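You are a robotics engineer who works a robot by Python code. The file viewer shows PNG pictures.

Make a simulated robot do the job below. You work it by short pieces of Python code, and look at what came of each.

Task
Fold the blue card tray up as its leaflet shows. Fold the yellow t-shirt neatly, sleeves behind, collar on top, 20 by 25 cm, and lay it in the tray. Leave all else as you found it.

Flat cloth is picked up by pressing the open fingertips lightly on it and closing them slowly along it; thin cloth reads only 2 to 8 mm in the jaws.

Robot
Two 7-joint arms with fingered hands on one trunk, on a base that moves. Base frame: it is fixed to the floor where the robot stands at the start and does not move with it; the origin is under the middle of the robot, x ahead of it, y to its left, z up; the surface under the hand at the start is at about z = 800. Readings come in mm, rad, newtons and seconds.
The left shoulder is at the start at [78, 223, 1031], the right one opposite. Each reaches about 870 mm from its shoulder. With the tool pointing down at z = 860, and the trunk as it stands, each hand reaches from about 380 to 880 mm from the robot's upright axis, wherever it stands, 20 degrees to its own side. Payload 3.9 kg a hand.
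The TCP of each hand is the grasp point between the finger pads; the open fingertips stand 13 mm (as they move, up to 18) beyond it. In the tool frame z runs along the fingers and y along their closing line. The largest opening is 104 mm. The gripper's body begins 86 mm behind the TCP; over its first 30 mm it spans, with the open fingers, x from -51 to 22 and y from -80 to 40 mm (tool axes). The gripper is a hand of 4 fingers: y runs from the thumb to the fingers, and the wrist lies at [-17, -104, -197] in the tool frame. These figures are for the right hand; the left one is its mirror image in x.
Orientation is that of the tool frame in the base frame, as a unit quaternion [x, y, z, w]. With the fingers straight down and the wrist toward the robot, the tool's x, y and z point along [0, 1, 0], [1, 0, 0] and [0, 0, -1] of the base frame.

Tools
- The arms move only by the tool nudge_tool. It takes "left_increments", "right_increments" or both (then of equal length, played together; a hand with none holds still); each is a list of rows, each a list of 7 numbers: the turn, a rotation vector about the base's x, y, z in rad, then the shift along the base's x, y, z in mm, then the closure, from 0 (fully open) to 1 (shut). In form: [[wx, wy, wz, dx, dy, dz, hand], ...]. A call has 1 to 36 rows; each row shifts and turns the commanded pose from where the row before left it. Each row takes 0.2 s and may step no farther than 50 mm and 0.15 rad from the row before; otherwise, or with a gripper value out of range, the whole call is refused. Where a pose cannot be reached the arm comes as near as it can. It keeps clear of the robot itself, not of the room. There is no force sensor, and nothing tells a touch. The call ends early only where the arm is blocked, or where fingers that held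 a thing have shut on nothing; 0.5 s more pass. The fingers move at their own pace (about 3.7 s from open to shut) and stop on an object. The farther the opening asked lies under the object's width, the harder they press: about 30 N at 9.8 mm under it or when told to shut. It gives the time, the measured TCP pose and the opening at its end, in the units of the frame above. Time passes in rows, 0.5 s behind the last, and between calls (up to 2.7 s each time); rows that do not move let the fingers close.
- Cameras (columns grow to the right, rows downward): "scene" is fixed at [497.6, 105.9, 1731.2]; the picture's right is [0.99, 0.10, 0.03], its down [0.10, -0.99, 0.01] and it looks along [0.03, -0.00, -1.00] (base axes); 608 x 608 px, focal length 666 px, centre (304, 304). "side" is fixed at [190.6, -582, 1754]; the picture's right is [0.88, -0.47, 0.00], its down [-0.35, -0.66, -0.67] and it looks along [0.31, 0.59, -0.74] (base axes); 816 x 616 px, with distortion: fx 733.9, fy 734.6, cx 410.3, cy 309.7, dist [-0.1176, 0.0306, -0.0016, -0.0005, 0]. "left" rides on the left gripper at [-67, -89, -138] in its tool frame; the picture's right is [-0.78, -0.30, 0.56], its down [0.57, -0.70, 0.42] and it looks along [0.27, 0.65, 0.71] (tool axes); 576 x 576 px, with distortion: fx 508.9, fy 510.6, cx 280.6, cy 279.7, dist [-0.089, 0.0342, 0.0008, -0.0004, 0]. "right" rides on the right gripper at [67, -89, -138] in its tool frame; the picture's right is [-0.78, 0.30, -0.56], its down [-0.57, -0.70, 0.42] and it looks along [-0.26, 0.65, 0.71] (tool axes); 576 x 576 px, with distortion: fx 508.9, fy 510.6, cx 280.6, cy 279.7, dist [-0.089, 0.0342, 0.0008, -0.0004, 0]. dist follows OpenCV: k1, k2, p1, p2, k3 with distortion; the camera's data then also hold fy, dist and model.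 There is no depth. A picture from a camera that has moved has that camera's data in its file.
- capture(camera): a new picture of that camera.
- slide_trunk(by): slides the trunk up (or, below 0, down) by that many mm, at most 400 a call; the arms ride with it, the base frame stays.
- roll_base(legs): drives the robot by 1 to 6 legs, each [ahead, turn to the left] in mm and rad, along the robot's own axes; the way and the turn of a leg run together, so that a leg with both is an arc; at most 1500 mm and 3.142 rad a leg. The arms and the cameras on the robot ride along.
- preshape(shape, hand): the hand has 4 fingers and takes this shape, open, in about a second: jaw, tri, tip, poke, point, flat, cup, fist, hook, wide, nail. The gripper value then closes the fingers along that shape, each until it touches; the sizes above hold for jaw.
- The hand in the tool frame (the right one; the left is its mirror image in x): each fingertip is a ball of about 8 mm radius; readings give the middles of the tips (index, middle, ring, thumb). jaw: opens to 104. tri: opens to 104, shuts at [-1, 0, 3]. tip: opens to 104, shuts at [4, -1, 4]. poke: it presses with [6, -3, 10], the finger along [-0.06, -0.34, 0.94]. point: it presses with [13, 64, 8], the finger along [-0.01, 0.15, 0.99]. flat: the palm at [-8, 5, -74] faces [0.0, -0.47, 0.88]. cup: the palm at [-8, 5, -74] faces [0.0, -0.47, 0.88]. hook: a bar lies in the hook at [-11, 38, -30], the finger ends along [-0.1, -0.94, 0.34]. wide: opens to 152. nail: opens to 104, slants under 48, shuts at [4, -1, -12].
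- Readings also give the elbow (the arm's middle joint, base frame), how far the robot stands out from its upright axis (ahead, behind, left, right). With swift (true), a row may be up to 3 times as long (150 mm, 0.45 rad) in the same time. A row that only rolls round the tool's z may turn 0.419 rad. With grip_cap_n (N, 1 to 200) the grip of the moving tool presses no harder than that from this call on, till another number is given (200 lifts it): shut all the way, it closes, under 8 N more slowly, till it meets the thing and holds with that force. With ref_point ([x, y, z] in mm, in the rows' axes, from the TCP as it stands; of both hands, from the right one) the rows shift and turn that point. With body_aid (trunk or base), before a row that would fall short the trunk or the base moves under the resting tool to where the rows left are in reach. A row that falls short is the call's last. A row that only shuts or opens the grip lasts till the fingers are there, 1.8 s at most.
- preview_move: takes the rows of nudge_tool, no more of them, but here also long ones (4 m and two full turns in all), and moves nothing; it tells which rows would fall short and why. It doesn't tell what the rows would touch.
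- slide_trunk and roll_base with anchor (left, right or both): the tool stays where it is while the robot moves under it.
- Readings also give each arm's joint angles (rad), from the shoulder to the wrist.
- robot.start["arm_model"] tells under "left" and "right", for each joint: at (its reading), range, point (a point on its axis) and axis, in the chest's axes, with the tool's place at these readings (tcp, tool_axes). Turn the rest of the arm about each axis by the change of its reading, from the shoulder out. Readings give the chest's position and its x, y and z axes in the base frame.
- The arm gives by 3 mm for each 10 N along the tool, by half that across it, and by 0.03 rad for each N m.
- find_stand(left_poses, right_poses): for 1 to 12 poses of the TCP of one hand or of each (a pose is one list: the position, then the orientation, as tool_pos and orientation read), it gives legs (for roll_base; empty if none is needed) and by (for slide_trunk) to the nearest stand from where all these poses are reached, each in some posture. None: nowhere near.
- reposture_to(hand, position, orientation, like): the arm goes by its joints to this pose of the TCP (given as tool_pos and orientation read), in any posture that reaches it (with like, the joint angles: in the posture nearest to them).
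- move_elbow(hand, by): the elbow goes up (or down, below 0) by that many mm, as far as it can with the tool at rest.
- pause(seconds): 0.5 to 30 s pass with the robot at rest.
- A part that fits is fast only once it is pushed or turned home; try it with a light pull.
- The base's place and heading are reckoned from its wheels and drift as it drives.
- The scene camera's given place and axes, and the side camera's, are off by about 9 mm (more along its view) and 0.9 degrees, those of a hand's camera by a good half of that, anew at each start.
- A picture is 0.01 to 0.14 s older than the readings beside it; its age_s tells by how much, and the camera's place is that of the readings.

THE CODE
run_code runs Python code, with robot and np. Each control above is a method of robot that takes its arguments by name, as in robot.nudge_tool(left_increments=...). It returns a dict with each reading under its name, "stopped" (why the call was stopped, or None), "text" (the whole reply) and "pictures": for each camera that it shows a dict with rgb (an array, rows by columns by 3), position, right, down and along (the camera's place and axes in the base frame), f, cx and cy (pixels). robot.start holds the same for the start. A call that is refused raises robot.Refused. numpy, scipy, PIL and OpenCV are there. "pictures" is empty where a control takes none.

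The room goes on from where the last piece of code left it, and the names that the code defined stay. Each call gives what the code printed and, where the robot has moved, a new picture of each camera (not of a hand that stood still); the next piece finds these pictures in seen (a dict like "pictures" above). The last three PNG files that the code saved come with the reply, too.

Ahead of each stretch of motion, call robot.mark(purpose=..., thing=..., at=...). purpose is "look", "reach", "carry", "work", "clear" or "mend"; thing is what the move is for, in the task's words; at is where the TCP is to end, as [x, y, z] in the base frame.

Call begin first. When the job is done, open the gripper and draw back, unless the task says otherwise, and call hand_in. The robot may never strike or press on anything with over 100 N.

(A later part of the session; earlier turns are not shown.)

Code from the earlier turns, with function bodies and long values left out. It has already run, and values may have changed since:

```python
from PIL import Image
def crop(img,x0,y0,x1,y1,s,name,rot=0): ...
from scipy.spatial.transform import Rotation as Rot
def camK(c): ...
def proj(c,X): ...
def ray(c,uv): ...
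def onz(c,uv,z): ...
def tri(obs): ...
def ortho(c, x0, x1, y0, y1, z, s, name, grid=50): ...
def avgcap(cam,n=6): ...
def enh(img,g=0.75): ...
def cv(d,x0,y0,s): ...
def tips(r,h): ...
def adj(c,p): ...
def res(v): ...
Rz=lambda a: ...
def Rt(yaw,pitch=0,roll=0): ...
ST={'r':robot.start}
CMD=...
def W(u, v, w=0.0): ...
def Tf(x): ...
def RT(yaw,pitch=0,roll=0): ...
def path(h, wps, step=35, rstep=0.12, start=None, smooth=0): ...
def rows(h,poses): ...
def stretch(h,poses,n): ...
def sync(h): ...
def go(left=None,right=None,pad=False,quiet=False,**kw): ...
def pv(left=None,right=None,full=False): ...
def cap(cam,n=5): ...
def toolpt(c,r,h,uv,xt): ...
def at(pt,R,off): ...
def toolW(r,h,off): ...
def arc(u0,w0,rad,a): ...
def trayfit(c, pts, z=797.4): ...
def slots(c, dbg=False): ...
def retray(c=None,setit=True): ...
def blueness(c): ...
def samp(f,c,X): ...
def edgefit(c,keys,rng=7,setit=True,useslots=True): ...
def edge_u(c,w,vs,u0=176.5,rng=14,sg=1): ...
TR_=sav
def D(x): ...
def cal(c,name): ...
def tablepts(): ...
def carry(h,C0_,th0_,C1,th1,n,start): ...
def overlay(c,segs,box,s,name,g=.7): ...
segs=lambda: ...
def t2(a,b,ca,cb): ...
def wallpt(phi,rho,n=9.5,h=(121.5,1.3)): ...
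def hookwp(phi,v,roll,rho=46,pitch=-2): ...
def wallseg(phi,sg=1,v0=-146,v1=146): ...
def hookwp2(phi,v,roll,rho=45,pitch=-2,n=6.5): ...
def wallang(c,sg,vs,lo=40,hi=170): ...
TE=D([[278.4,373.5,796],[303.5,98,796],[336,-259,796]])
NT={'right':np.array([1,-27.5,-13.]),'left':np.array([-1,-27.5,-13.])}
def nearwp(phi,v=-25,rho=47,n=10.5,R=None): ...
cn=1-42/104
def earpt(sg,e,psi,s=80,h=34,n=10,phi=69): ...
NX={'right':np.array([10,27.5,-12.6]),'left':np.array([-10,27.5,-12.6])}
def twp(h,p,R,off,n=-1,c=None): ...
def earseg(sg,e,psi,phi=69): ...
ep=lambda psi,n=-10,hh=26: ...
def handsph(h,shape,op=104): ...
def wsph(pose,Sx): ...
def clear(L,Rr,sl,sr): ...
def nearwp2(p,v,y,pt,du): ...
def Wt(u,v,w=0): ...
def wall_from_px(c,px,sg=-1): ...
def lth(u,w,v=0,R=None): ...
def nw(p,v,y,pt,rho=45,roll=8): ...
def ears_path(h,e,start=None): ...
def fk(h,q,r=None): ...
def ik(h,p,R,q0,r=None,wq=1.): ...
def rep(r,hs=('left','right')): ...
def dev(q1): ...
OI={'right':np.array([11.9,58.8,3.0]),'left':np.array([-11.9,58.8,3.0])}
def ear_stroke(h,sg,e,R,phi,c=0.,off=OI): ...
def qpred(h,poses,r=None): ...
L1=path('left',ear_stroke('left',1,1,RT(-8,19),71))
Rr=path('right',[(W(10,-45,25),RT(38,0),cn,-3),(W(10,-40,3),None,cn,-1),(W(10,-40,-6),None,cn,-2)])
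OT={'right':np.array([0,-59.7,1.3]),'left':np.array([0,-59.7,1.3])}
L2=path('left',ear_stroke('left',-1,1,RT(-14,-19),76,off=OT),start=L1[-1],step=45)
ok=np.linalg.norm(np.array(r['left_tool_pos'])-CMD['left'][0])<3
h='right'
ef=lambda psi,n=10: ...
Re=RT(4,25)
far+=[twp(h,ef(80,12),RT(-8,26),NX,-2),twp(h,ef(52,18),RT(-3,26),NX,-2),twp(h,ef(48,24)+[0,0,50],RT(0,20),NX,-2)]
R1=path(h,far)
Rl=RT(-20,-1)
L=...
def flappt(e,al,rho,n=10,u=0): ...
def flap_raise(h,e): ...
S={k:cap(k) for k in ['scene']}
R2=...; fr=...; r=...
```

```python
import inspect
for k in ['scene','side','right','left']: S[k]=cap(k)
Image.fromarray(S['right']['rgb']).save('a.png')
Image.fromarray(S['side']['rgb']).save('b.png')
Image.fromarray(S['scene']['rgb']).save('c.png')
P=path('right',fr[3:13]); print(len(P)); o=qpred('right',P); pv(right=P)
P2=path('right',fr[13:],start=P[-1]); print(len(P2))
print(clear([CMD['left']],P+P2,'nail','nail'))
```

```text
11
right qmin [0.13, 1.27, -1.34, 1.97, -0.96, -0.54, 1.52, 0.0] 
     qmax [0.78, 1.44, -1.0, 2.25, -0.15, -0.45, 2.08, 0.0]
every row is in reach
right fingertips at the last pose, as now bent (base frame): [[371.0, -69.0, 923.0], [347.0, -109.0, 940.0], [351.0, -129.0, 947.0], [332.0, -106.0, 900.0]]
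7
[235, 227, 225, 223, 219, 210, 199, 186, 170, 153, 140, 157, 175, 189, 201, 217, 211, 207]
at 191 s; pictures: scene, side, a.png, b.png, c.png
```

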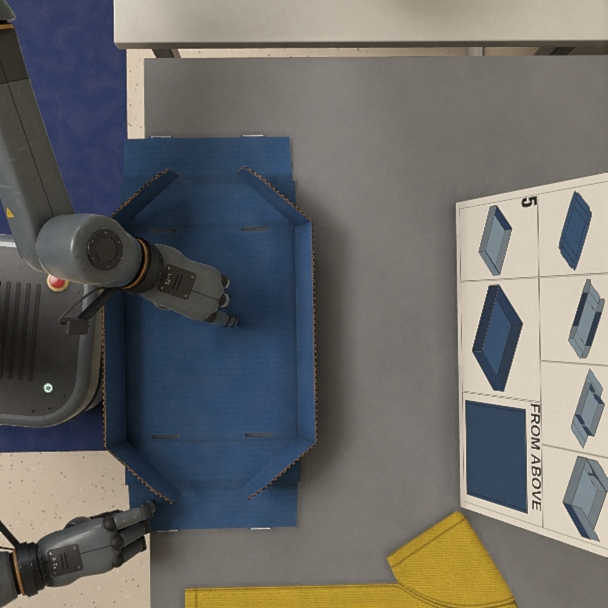

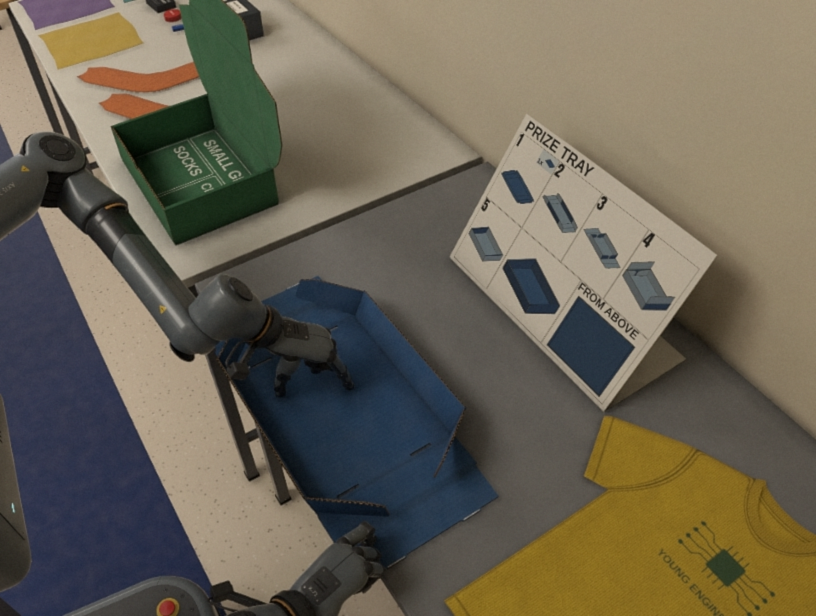

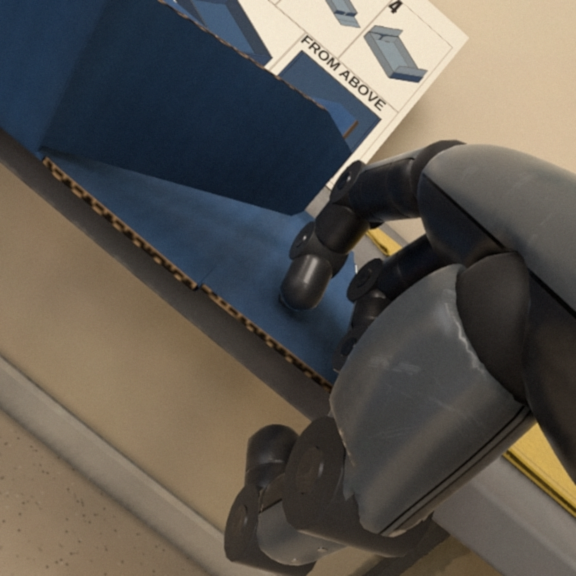

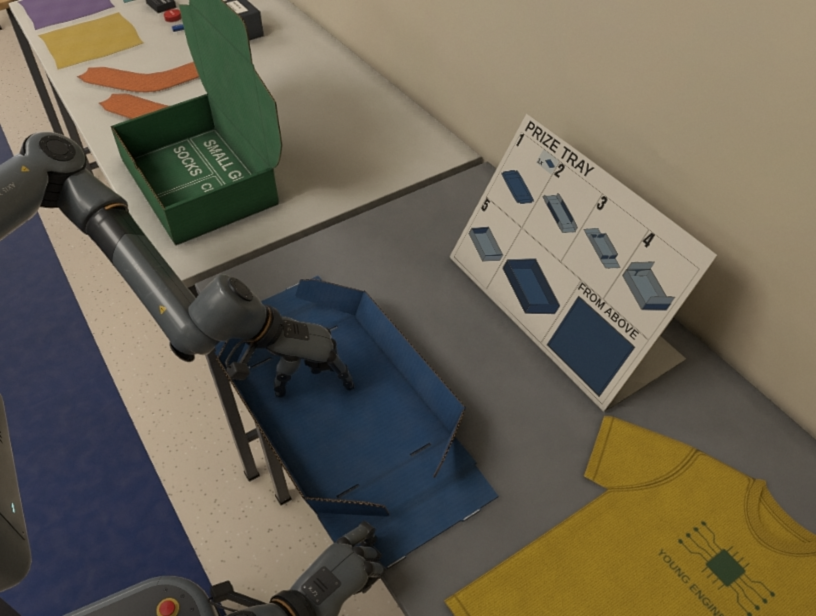

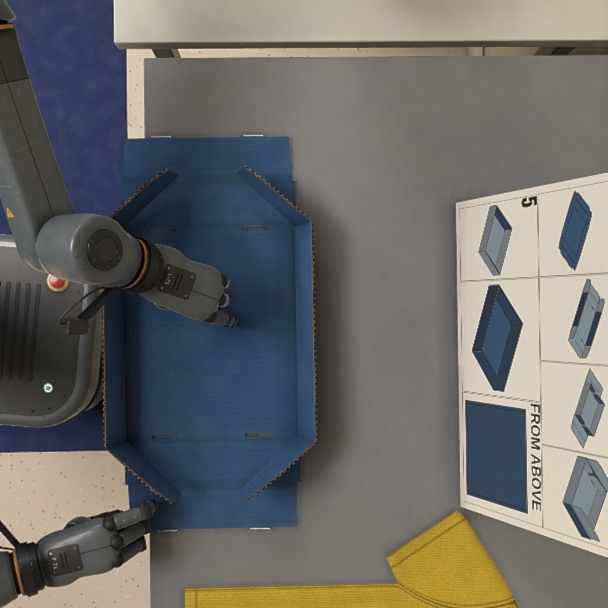

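```python
robot.mark(purpose='work',thing='blue card tray: right end wall',at=[float(x) for x in P[-1][0]])
r=go(right=P[:6])
for k in ['scene','side','right']: S[k]=cap(k)
Image.fromarray(S['right']['rgb']).save('a.png')
```

```text
right [351.8, -177.1, 849.5] err [-0.  -0.1 -0.9] [-0.005 -0.001  0.004] open 42.5 q [0.34, 1.42, -1.06, 2.13, -0.63, -0.44, 1.87] elbow [-23.0, -502.1, 1104.8]
t 192.8 stopped None chest [-161.7, -0.7, 1160.1] []
at 193 s; pictures: scene, right, side, a.png
```

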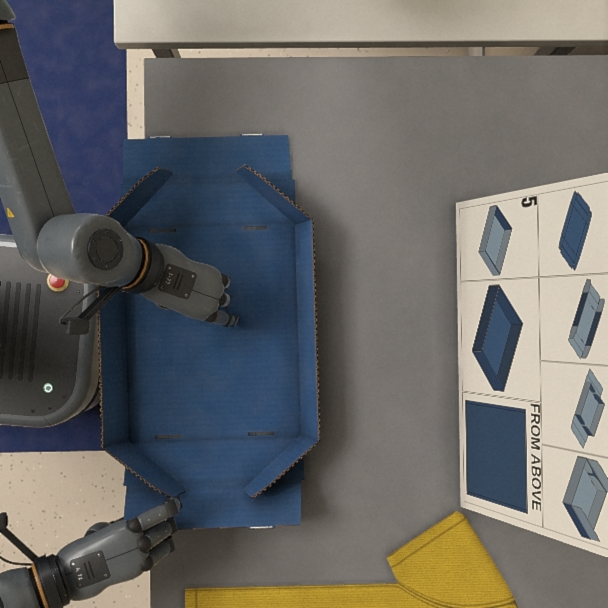

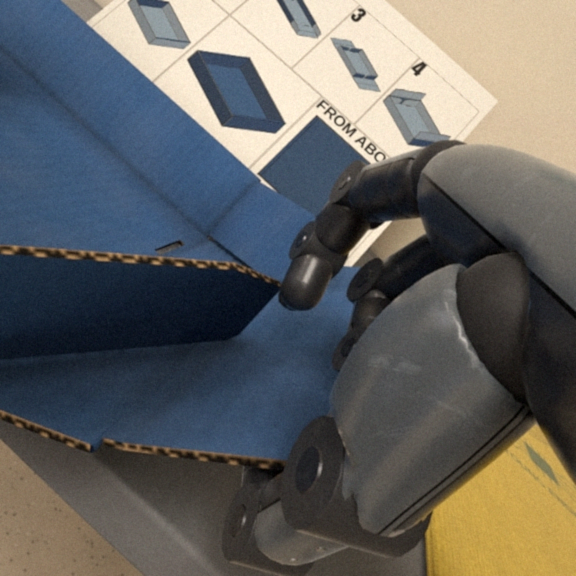

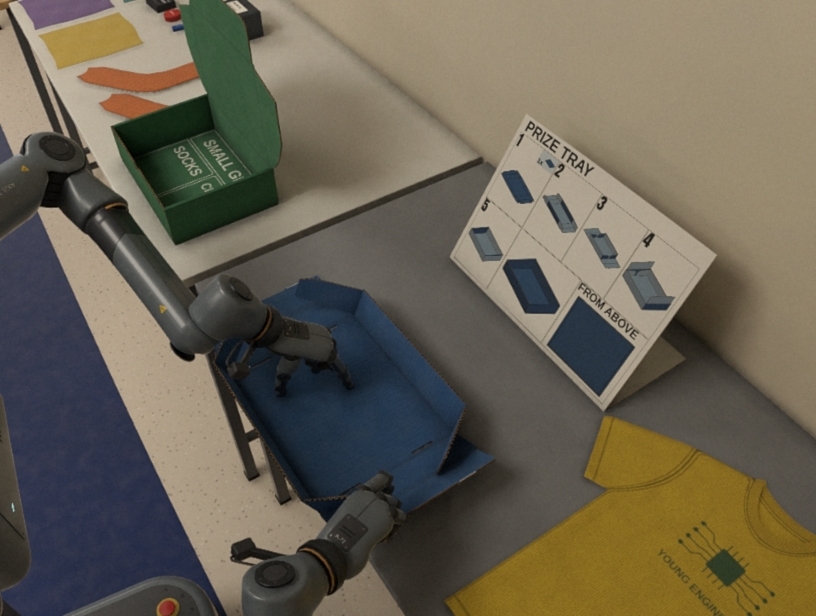

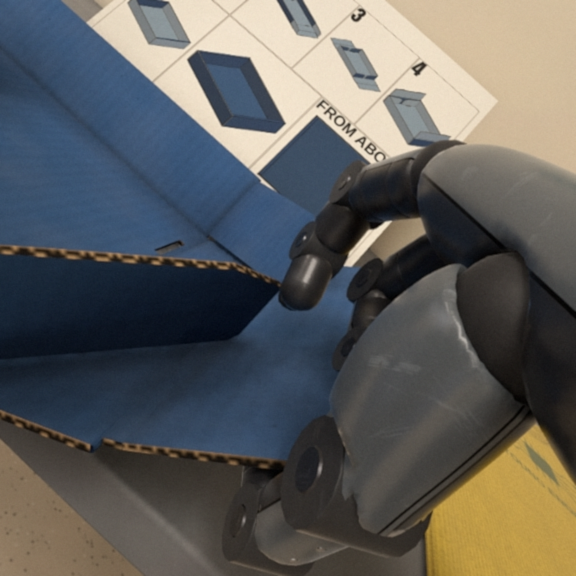

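```python
crop(enh(S['scene']['rgb'],.7),80,380,340,560,4,'a.png')
crop(enh(S['side']['rgb'],.7),280,360,520,560,4,'b.png')
```

```text
at 193 s; pictures: a.png, b.png
```

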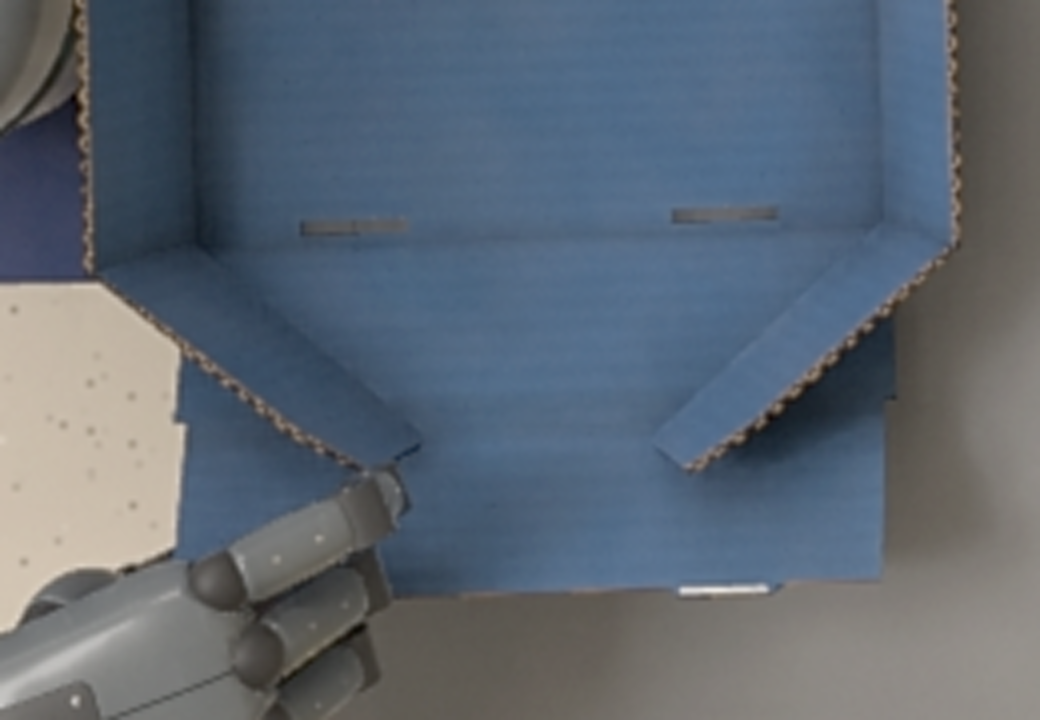

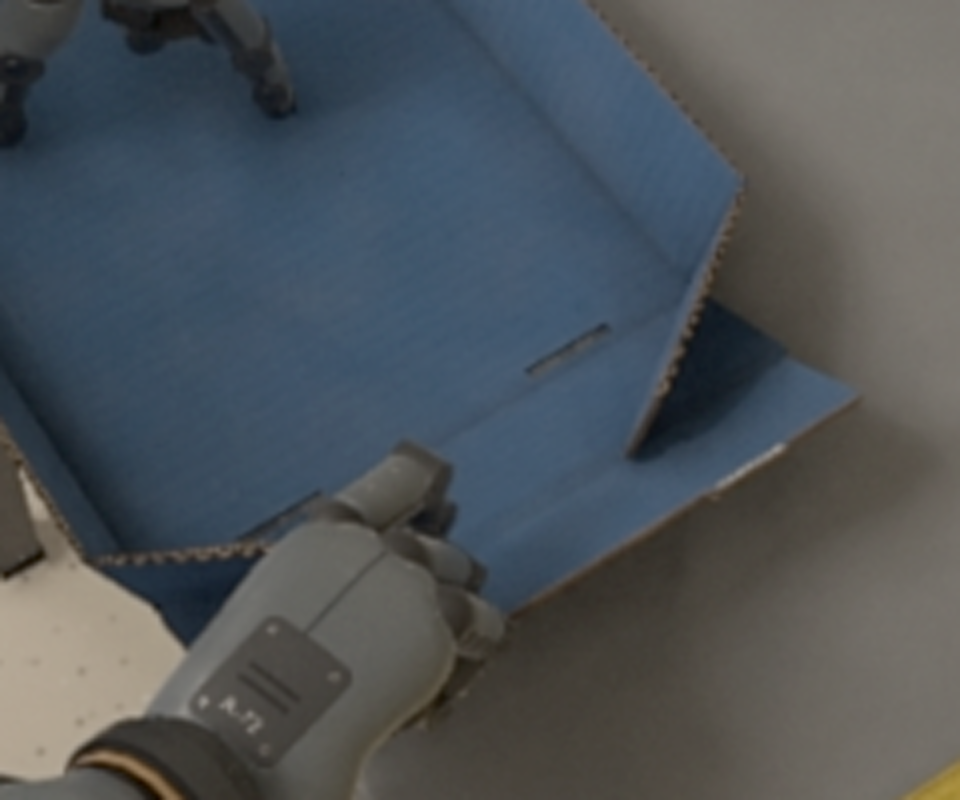

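```python
edgefit(S['scene'],['L'],setit=False)
C_old,th_old=TR_['C'].copy(),TR_['th']
edgefit(S['scene'],['L'])
for sg in(1,-1): print(sg,wallang(S['scene'],sg,np.arange(-130,-20,5)),wallang(S['side'],sg,np.arange(-130,-20,5)))
pf=wallang(S['scene'],1,np.arange(-130,-20,5))[0];pn=wallang(S['scene'],-1,np.arange(-130,-20,5))[0]
segs=[earseg(1,-1,56,pf),earseg(-1,-1,56,pn),[W(*flappt(-1,32,r_,0,u)) for r_,u in[(0,121),(119.5,115),(119.5,-115),(0,-121)]]]
overlay(S['scene'],segs,(80,380,340,560),4,'a.png')
overlay(S['side'],segs,(280,360,520,560),4,'b.png')
```

```text
tray [395.   58.8 797.4] 6.36 d [ 2.5 -0.1] 0.73 {np.str_('s'): (40, 0.2), np.str_('L'): (28, -0.4)}
tray [395.   58.8 797.4] 6.36 d [ 2.5 -0.1] 0.73 {np.str_('s'): (40, 0.2), np.str_('L'): (28, -0.4)}
1 (68.0, 18.1) (66.0, 6.7)
-1 (70.0, 14.5) (71.0, 7.4)
at 193 s; pictures: a.png, b.png
```

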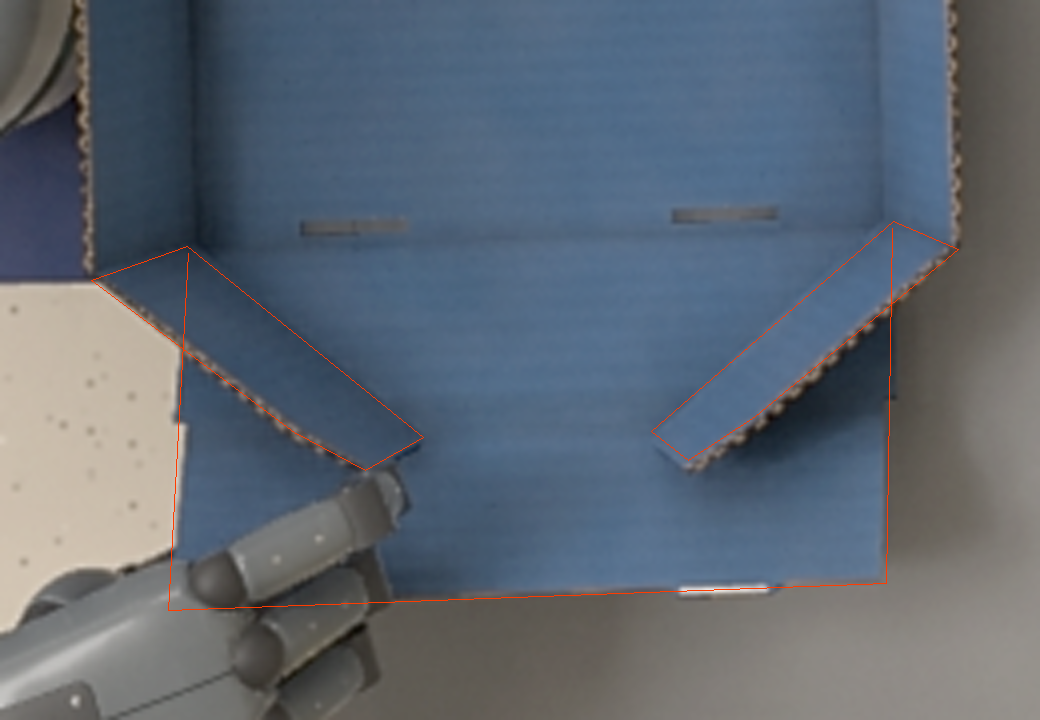

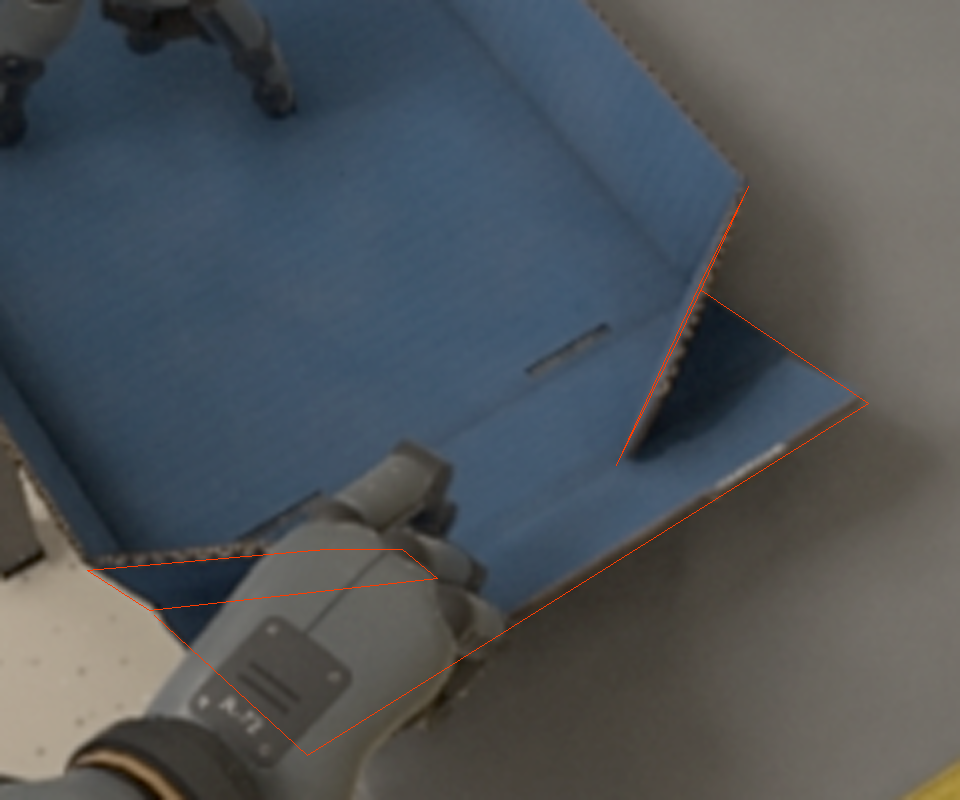

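```python
fr=flap_raise('right',-1)
P=path('right',fr[8:13]); print(len(P))
L=path('left',[(CMD['left'][0]+[0,0,-2],None,None,-1)])
robot.mark(purpose='work',thing='blue card tray: right end wall',at=[float(x) for x in P[-1][0]])
r=go(left=L,right=P,pad=True)
for k in ['scene','side','right','left']: S[k]=cap(k)
crop(enh(S['scene']['rgb'],.7),80,350,340,560,4,'a.png')
crop(enh(S['side']['rgb'],.7),280,340,520,560,4,'b.png')
```

```text
5
left [377.7, 104.9, 808.5] err [ 4.9 -1.9  9.1] [-0.001  0.005 -0.005] open 81.9 q [0.99, 1.12, -1.51, 2.09, 0.42, -0.92, 1.39] elbow [112.0, 436.2, 1112.0]
right [364.3, -89.3, 899.8] err [ 0.5 -0.6 -0.8] [-0.002  0.002 -0.003] open 41.6 q [0.79, 1.35, -1.34, 2.23, -0.14, -0.52, 1.51] elbow [48.0, -481.8, 1127.0]
t 194.7 stopped None chest [-162.0, -0.9, 1160.6] []
at 195 s; pictures: scene, right, side, a.png, b.png
```

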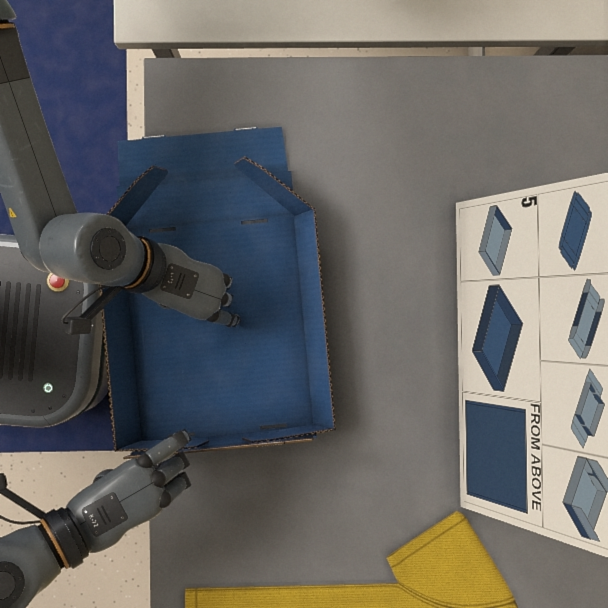

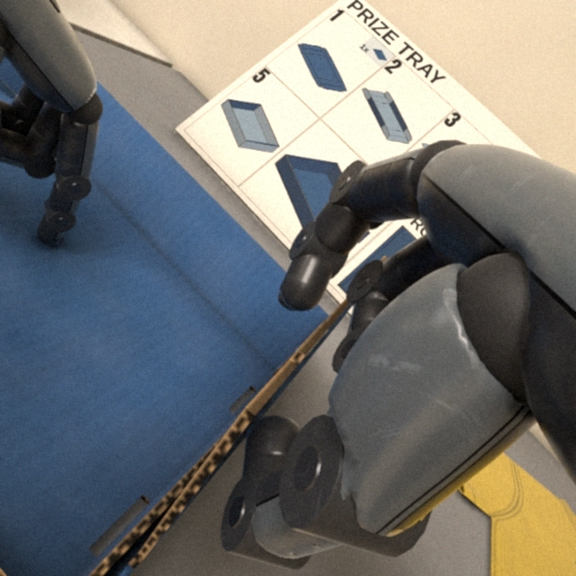

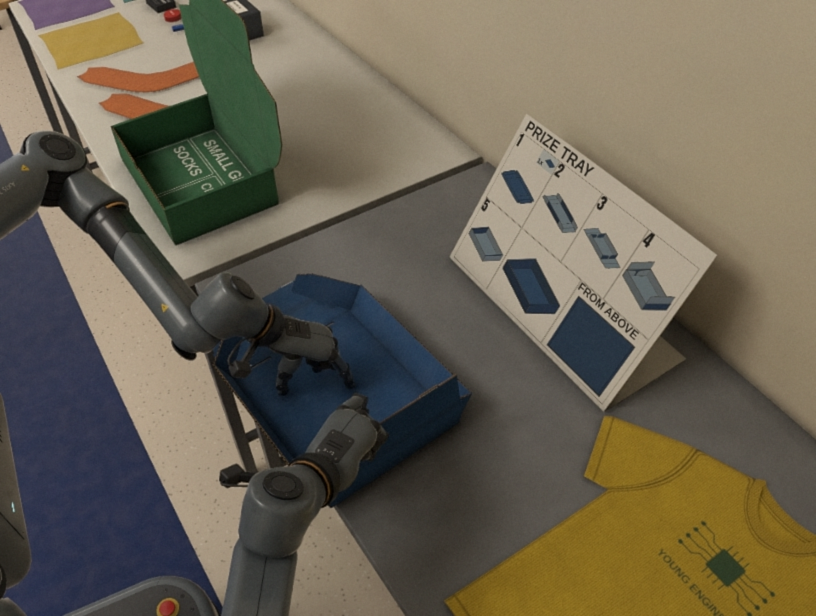

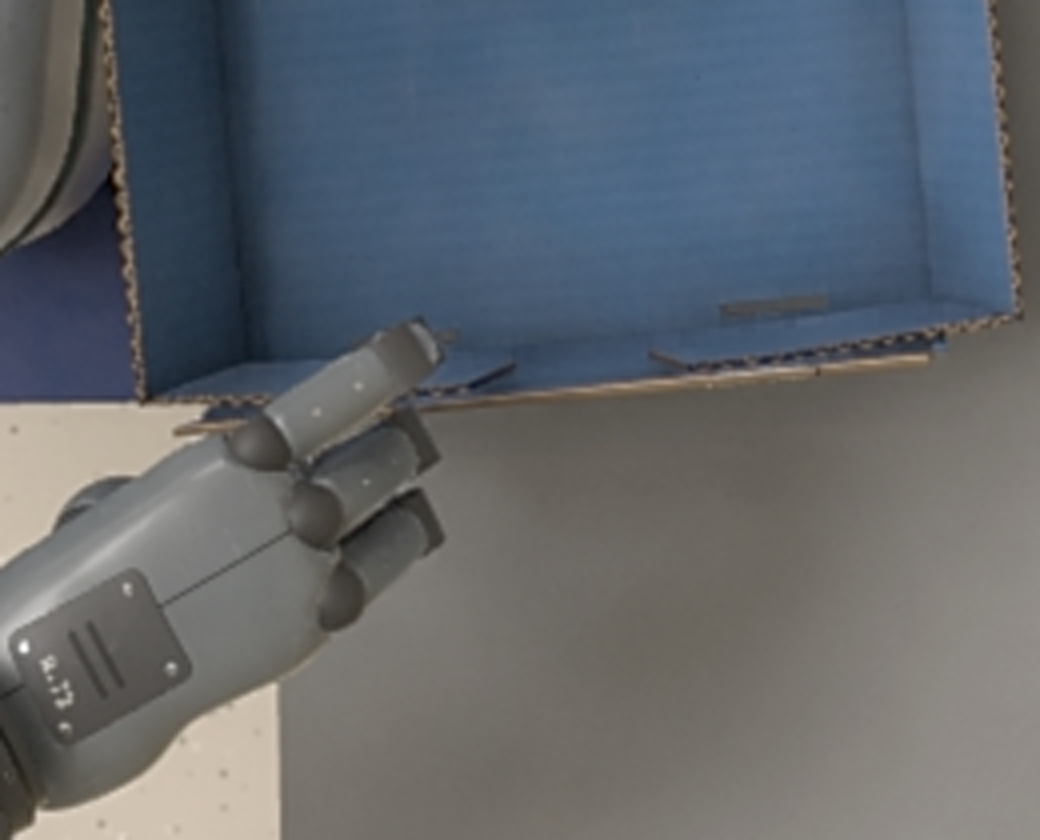

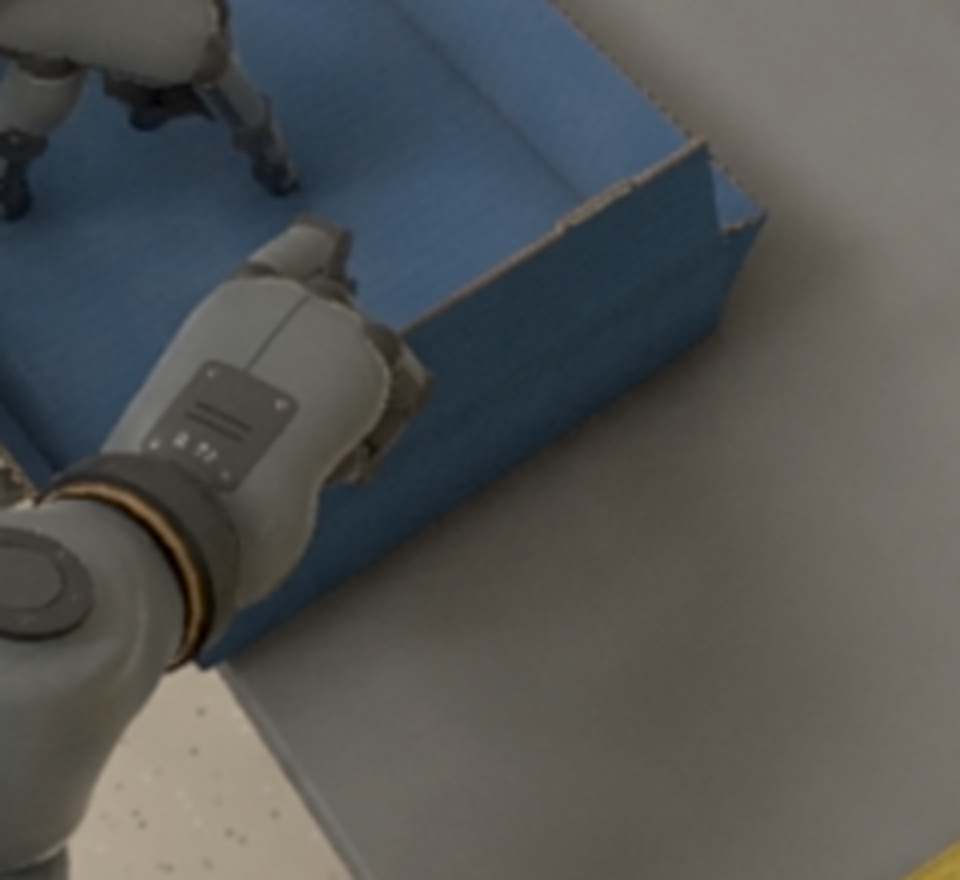

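```python
crop(enh(S['scene']['rgb'],.7),90,110,350,290,4,'a.png')
```

```text
at 195 s; pictures: a.png
```

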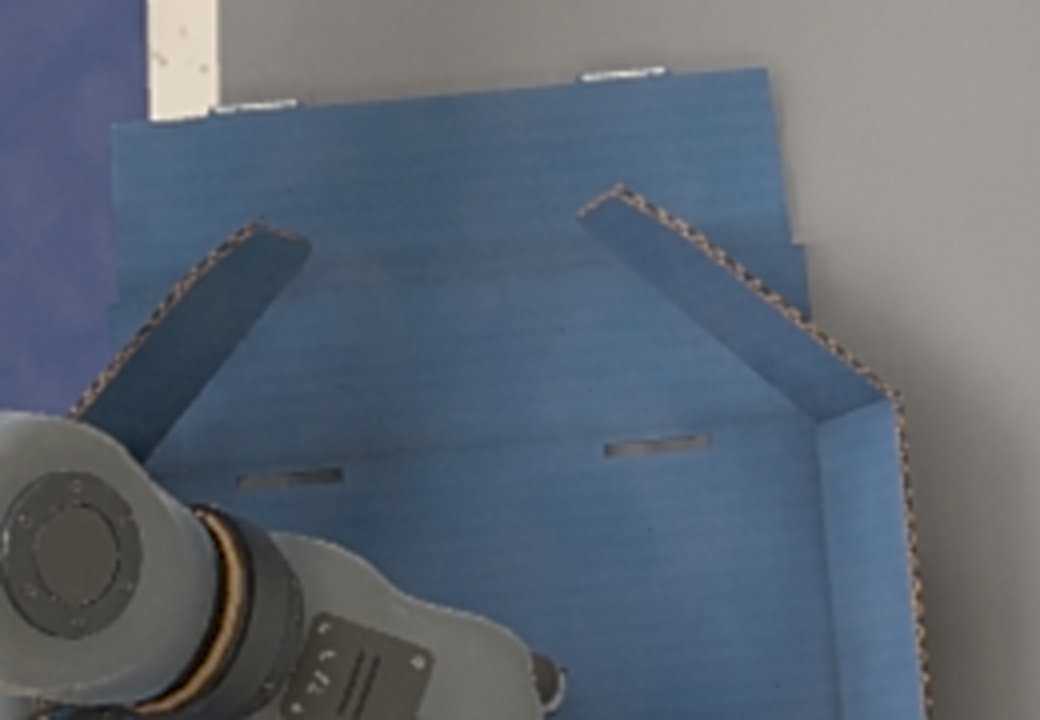

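```python
c=S['scene']
Cn,th,e=trayfit(c,{(-63.5,142.4):(90+290/4,110+479/4),(63.5,142.4):(90+658/4,110+446/4),(63.5,-142.4):(80+774/4,350+306/4)})
print(Cn,th,e); TR_['C'],TR_['th']=Cn,th
edgefit(c,['L'])
for sg in(1,-1): print(sg,wallang(S['scene'],sg,np.arange(-130,-20,5)))
print('table edge in tray frame',[Tf(np.array([303-0.0916*(y-98),y,797])).round(0) for y in(-200,-100,60,200,320)])
print(tips(ST['r'],'right'),[Tf(t).round(0) for t in tips(ST['r'],'right')])
print([Tf(t).round(0) for t in tips(ST['r'],'left')])
```

```text
[402.86890042  64.50557145 797.4       ] 9.890908635777084 0.19538174526684315
tray [402.9  65.1 797.4] 9.95 d [0.1 0.5] 0.06 {np.str_('s'): (30, 0.5), np.str_('L'): (27, -0.4)}
1 (64.0, 16.7)
-1 (68.5, 15.0)
table edge in tray frame [array([-117., -249.,   -0.]), array([-109., -148.,   -0.]), array([-96.,  12.,  -0.]), array([-84., 152.,  -0.]), array([-74., 272.,  -0.])]
[[ 375.52965226  -70.09327546  922.60365415]
 [ 351.19849819 -110.26043767  939.61847189]
 [ 356.6341029  -130.44329366  946.28304431]
 [ 337.04329286 -104.92638755  900.97810347]] [array([ -50., -128.,  125.]), array([ -81., -164.,  142.]), array([ -79., -185.,  149.]), array([ -94., -156.,  104.])]
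[array([23., 14.,  7.]), array([-16.,  55.,  56.]), array([-12.,  74.,  65.]), array([-70.,  67.,  10.])]
at 195 s; pictures: none, as the robot has not moved
```

```python
def chain(e,a1,g1,g2,U=(121.5,115)):
    # points of the end flap: outer wall angle a1, bends g1,g2 (deg)
    p=[np.array([149.5,1.3])]
    for L_,a in((57.5,a1),(9,a1+g1),(53,a1+g1+g2)):
        p.append(p[-1]+L_*np.array([np.cos(np.radians(a)),np.sin(np.radians(a))]))
    f=lambda u,q:W(u,e*q[0],q[1])
    return [[f(U[0],p[0]),f(U[0],p[1]),f(-U[0],p[1]),f(-U[0],p[0])],[f(U[1],p[1]),f(U[1],p[2]),f(U[1],p[3]),f(-U[1],p[3]),f(-U[1],p[2]),f(-U[1],p[1])]]
segs=chain(-1,87,3,3)+[earseg(1,-1,87,64),earseg(-1,-1,87,68.5)]
overlay(S['scene'],segs,(200,400,350,470),7,'a.png')
overlay(S['side'],segs,(380,360,490,460),9,'b.png')
overlay(S['right'],segs,(0,260,380,576),3,'c.png')
```

```text
at 195 s; pictures: a.png, b.png, c.png
```

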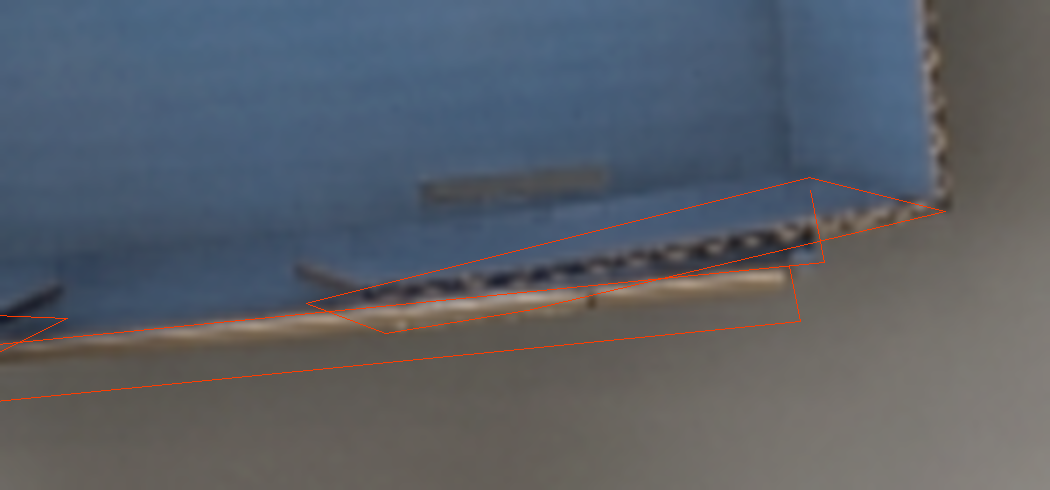

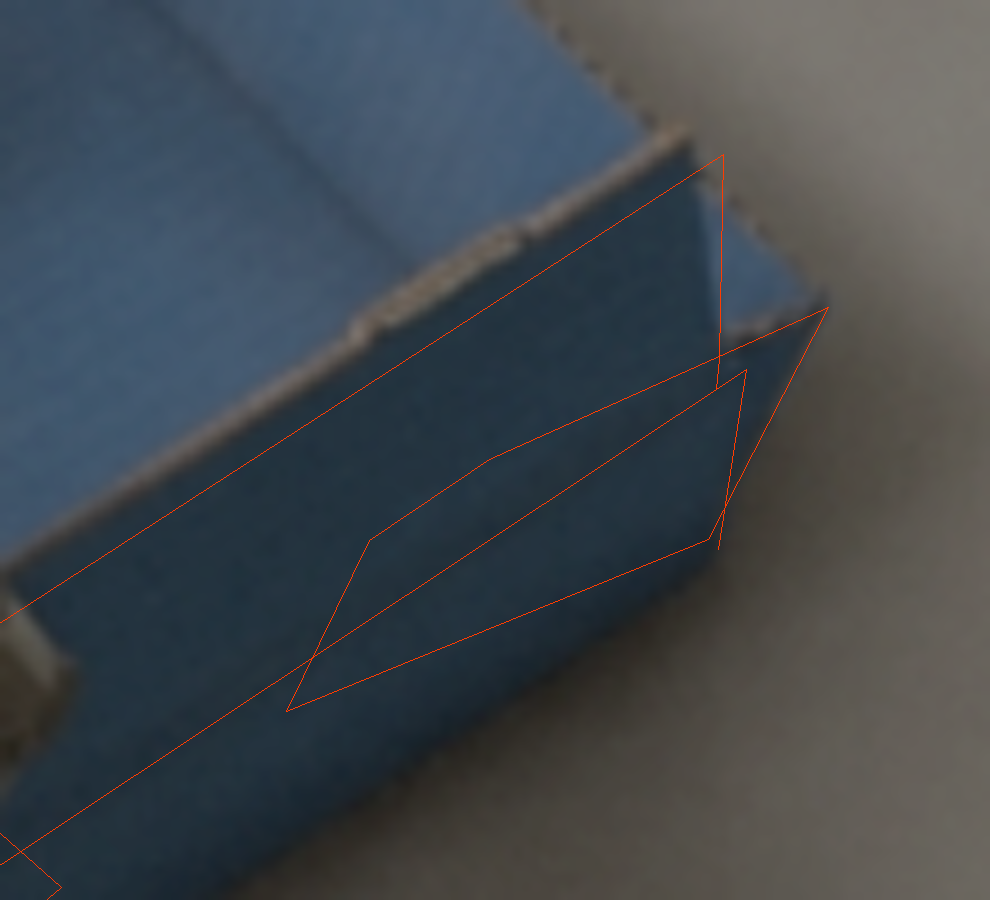

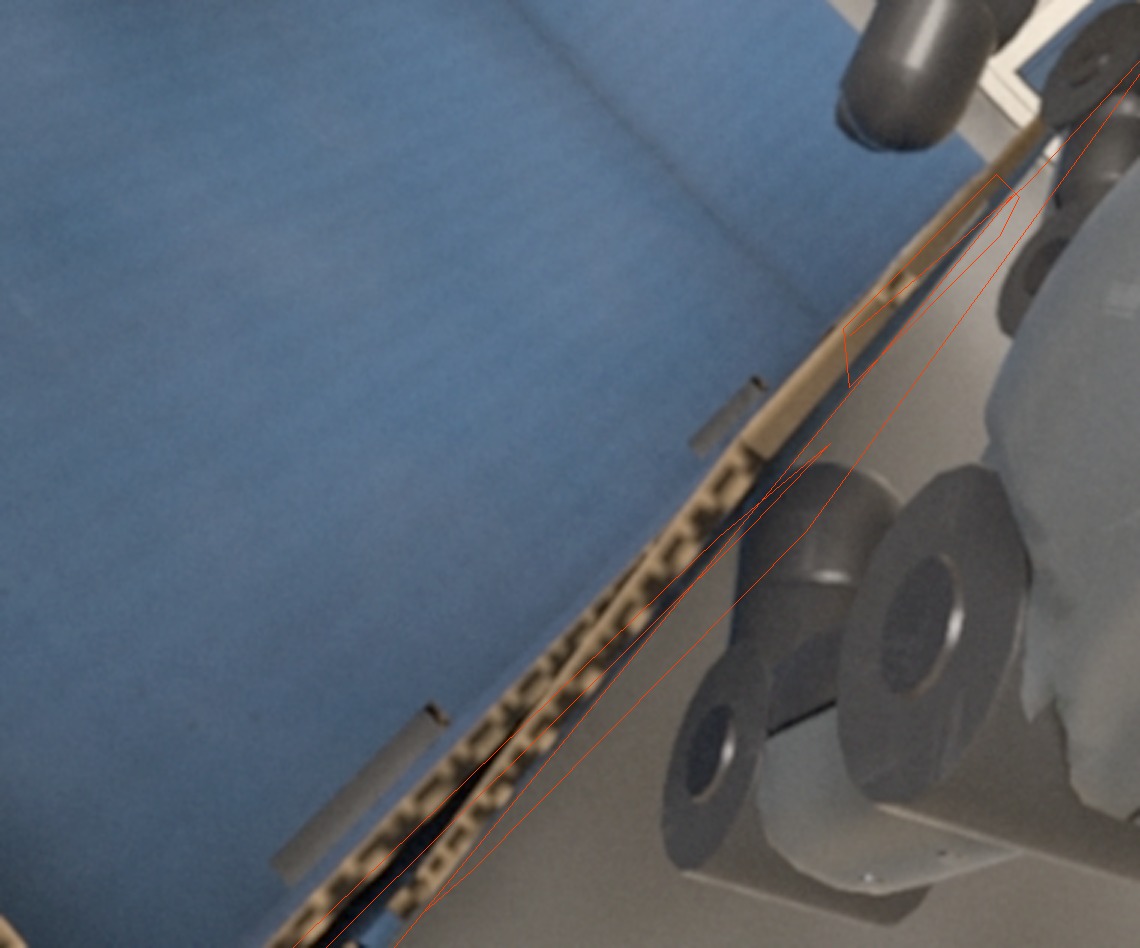

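```python
r=ST['r']
for h in('left','right'):
    R=Rot.from_quat(r[h+'_orientation']).as_matrix();p=np.array(r[h+'_tool_pos'])
    print(h,((tips(r,h)-p)@R).round(1).tolist())
print(NT,NX,OI,OT)
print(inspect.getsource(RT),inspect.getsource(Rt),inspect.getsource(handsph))
Rrel=Rz(np.radians(TR_['th'])).T@CMD['right'][1]; print(Rrel.round(2), Tf(CMD['right'][0]+CMD['right'][1]@NT['right']))
```

```text
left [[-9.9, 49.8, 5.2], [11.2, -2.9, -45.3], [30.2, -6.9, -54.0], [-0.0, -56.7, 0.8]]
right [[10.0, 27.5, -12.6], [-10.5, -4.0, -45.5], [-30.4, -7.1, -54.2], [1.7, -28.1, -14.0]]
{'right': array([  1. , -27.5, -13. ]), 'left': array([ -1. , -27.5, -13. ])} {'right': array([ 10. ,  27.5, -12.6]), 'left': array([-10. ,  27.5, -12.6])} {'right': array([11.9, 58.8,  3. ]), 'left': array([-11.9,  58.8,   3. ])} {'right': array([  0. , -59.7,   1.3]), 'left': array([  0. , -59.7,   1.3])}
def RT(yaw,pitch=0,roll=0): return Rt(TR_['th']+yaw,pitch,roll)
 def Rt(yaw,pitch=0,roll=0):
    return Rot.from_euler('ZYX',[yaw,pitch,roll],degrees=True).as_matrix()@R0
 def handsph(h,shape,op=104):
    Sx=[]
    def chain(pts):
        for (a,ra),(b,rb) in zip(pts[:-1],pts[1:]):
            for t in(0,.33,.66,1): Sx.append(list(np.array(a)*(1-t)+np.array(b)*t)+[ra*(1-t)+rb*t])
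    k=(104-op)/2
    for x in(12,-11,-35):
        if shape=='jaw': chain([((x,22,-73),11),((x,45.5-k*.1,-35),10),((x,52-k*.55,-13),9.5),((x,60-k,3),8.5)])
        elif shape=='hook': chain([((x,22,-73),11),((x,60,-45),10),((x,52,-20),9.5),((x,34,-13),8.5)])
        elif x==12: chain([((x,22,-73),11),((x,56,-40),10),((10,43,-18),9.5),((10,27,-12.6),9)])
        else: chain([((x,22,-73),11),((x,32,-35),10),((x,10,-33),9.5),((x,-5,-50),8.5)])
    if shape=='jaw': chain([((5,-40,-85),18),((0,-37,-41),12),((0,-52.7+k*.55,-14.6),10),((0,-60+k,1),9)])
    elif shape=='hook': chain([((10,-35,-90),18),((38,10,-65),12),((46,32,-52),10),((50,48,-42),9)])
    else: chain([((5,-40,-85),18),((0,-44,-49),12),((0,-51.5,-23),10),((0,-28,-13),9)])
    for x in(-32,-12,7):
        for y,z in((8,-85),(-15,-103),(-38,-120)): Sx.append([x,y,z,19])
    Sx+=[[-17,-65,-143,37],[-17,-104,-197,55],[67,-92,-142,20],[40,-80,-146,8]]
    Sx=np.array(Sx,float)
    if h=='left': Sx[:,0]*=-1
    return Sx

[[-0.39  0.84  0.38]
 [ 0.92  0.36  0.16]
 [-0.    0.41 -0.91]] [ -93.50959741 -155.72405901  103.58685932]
at 195 s; pictures: none, as the robot has not moved
```

```python
def JF(h,op):
    c=1-op/104;return np.array([-11 if h=='right' else 11,op/2+8,4+4.5*np.sin(np.pi*c)])
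def JT(h,op):
    c=1-op/104;return np.array([0,-op/2-8,2+4.5*np.sin(np.pi*c)])
def RW(e,r_,w,u=0): return W(u,e*(149.5-r_),w)
def fwp(h,e,r_,w,op,pitch,n=-1,u=0,yaw=85):
    R=RT(-e*yaw,pitch);return (at(RW(e,r_,w,u),R,JF(h,op)),R,1-op/104,n)
h='right';e=-1
rel=[twp(h,flappt(e,72,104,11,-94),RT(30,-22),NT,-1),twp(h,flappt(e,54,108,12,-94),RT(38,-18),NT,-1),twp(h,flappt(e,46,135,22,-88),RT(48,-14),NT,-2),
     (fwp(h,e,-112,118,104,-8,yaw=78)[0],RT(78,-8),cn,-4)]
P=path(h,rel)
def over(h,e,u=0):
    return [fwp(h,e,-102,88,104,-8,-1,u,82),fwp(h,e,-90,80,104,-8,-1,u),fwp(h,e,-71,86,100,-8,-1,u),fwp(h,e,-47,101,95,-7,-1,u),fwp(h,e,-30,108,90,-6,-1,u),fwp(h,e,-13,111,85,-5,-1,u),
      fwp(h,e,3,111,80,-4,-1,u),fwp(h,e,19,107,75,-3,-1,u),fwp(h,e,32,100,70,-2,-1,u),fwp(h,e,41,91,65,-1,-1,u),fwp(h,e,47,80,60,0,-1,u),fwp(h,e,49,69,55,0,-1,u)]
st=[P[-1][0],P[-1][1],0.]
P2=path(h,over(h,e),start=st)
P3=path(h,[fwp(h,e,48,50,46,0,-2),fwp(h,e,38,33,36,15,-3),fwp(h,e,18,28,16,30,-4)],start=P2[-1])
print(len(P),len(P2),len(P3))
o=qpred(h,P+P2+P3);print(o.round(2))
print(clear([CMD['left']],P2+P3,'nail','jaw'))
pv(right=P+P2+P3)
```

```text
11 12 9
right qmin [0.8, 0.54, -2.34, 1.07, -0.56, -0.39, 1.16, 0.0] 
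     qmax [1.84, 1.49, -1.35, 2.21, -0.0, 1.17, 1.92, 0.01]
[[ 0.8   1.4  -1.35  2.21 -0.11 -0.39  1.48  0.  ]
 [ 0.83  1.45 -1.38  2.17 -0.08 -0.26  1.44  0.  ]
 [ 0.93  1.47 -1.48  2.12 -0.03 -0.14  1.38  0.  ]
 [ 1.05  1.49 -1.63  2.06 -0.   -0.03  1.35  0.01]
 [ 1.22  1.49 -1.8   1.98 -0.05  0.13  1.39  0.01]
 [ 1.32  1.47 -1.89  1.88 -0.11  0.28  1.43  0.  ]
 [ 1.38  1.44 -1.93  1.76 -0.15  0.46  1.43  0.  ]
 [ 1.42  1.4  -1.95  1.64 -0.18  0.62  1.41  0.  ]
 [ 1.44  1.34 -1.96  1.5  -0.19  0.79  1.37  0.  ]
 [ 1.46  1.28 -1.97  1.35 -0.2   0.95  1.32  0.  ]
 [ 1.47  1.2  -1.98  1.19 -0.21  1.11  1.26  0.  ]
 [ 1.42  1.12 -1.98  1.11 -0.19  1.14  1.19  0.  ]
 [ 1.41  1.06 -1.98  1.07 -0.19  1.17  1.16  0.  ]
 [ 1.44  1.07 -1.97  1.13 -0.21  1.13  1.2   0.  ]
 [ 1.49  1.08 -1.98  1.21 -0.24  1.07  1.27  0.  ]
 [ 1.53  1.08 -1.98  1.26 -0.26  1.04  1.33  0.  ]
 [ 1.56  1.06 -1.99  1.3  -0.28  1.    1.38  0.  ]
 [ 1.59  1.04 -2.    1.32 -0.3   0.96  1.42  0.  ]
 [ 1.61  1.01 -2.    1.34 -0.31  0.93  1.46  0.  ]
 [ 1.62  0.98 -2.01  1.35 -0.33  0.89  1.49  0.  ]
 [ 1.62  0.94 -2.02  1.35 -0.34  0.86  1.51  0.  ]
 [ 1.62  0.91 -2.03  1.35 -0.34  0.84  1.53  0.  ]
 [ 1.6   0.89 -2.03  1.34 -0.34  0.82  1.52  0.  ]
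 [ 1.58  0.88 -2.03  1.32 -0.34  0.81  1.51  0.  ]
 [ 1.57  0.86 -2.03  1.31 -0.34  0.8   1.5   0.  ]
 [ 1.62  0.82 -2.09  1.3  -0.38  0.79  1.58  0.  ]
 [ 1.68  0.77 -2.14  1.29 -0.43  0.78  1.65  0.  ]
 [ 1.72  0.72 -2.2   1.27 -0.46  0.78  1.72  0.  ]
 [ 1.76  0.68 -2.24  1.26 -0.49  0.79  1.78  0.  ]
 [ 1.79  0.63 -2.27  1.24 -0.51  0.8   1.82  0.  ]
 [ 1.82  0.58 -2.31  1.22 -0.54  0.82  1.87  0.  ]
 [ 1.84  0.54 -2.34  1.2  -0.56  0.84  1.92  0.  ]]
[250, 237, 220, 200, 186, 171, 156, 140, 126, 114, 105, 101, 98, 94, 90, 86, 83, 83, 82, 83, 84]
every row is in reach
right fingertips at the last pose, as now bent (base frame): [[403.0, -47.0, 835.0], [425.0, -56.0, 880.0], [444.0, -53.0, 889.0], [417.0, -95.0, 865.0]]
at 197 s; pictures: scene, side
```

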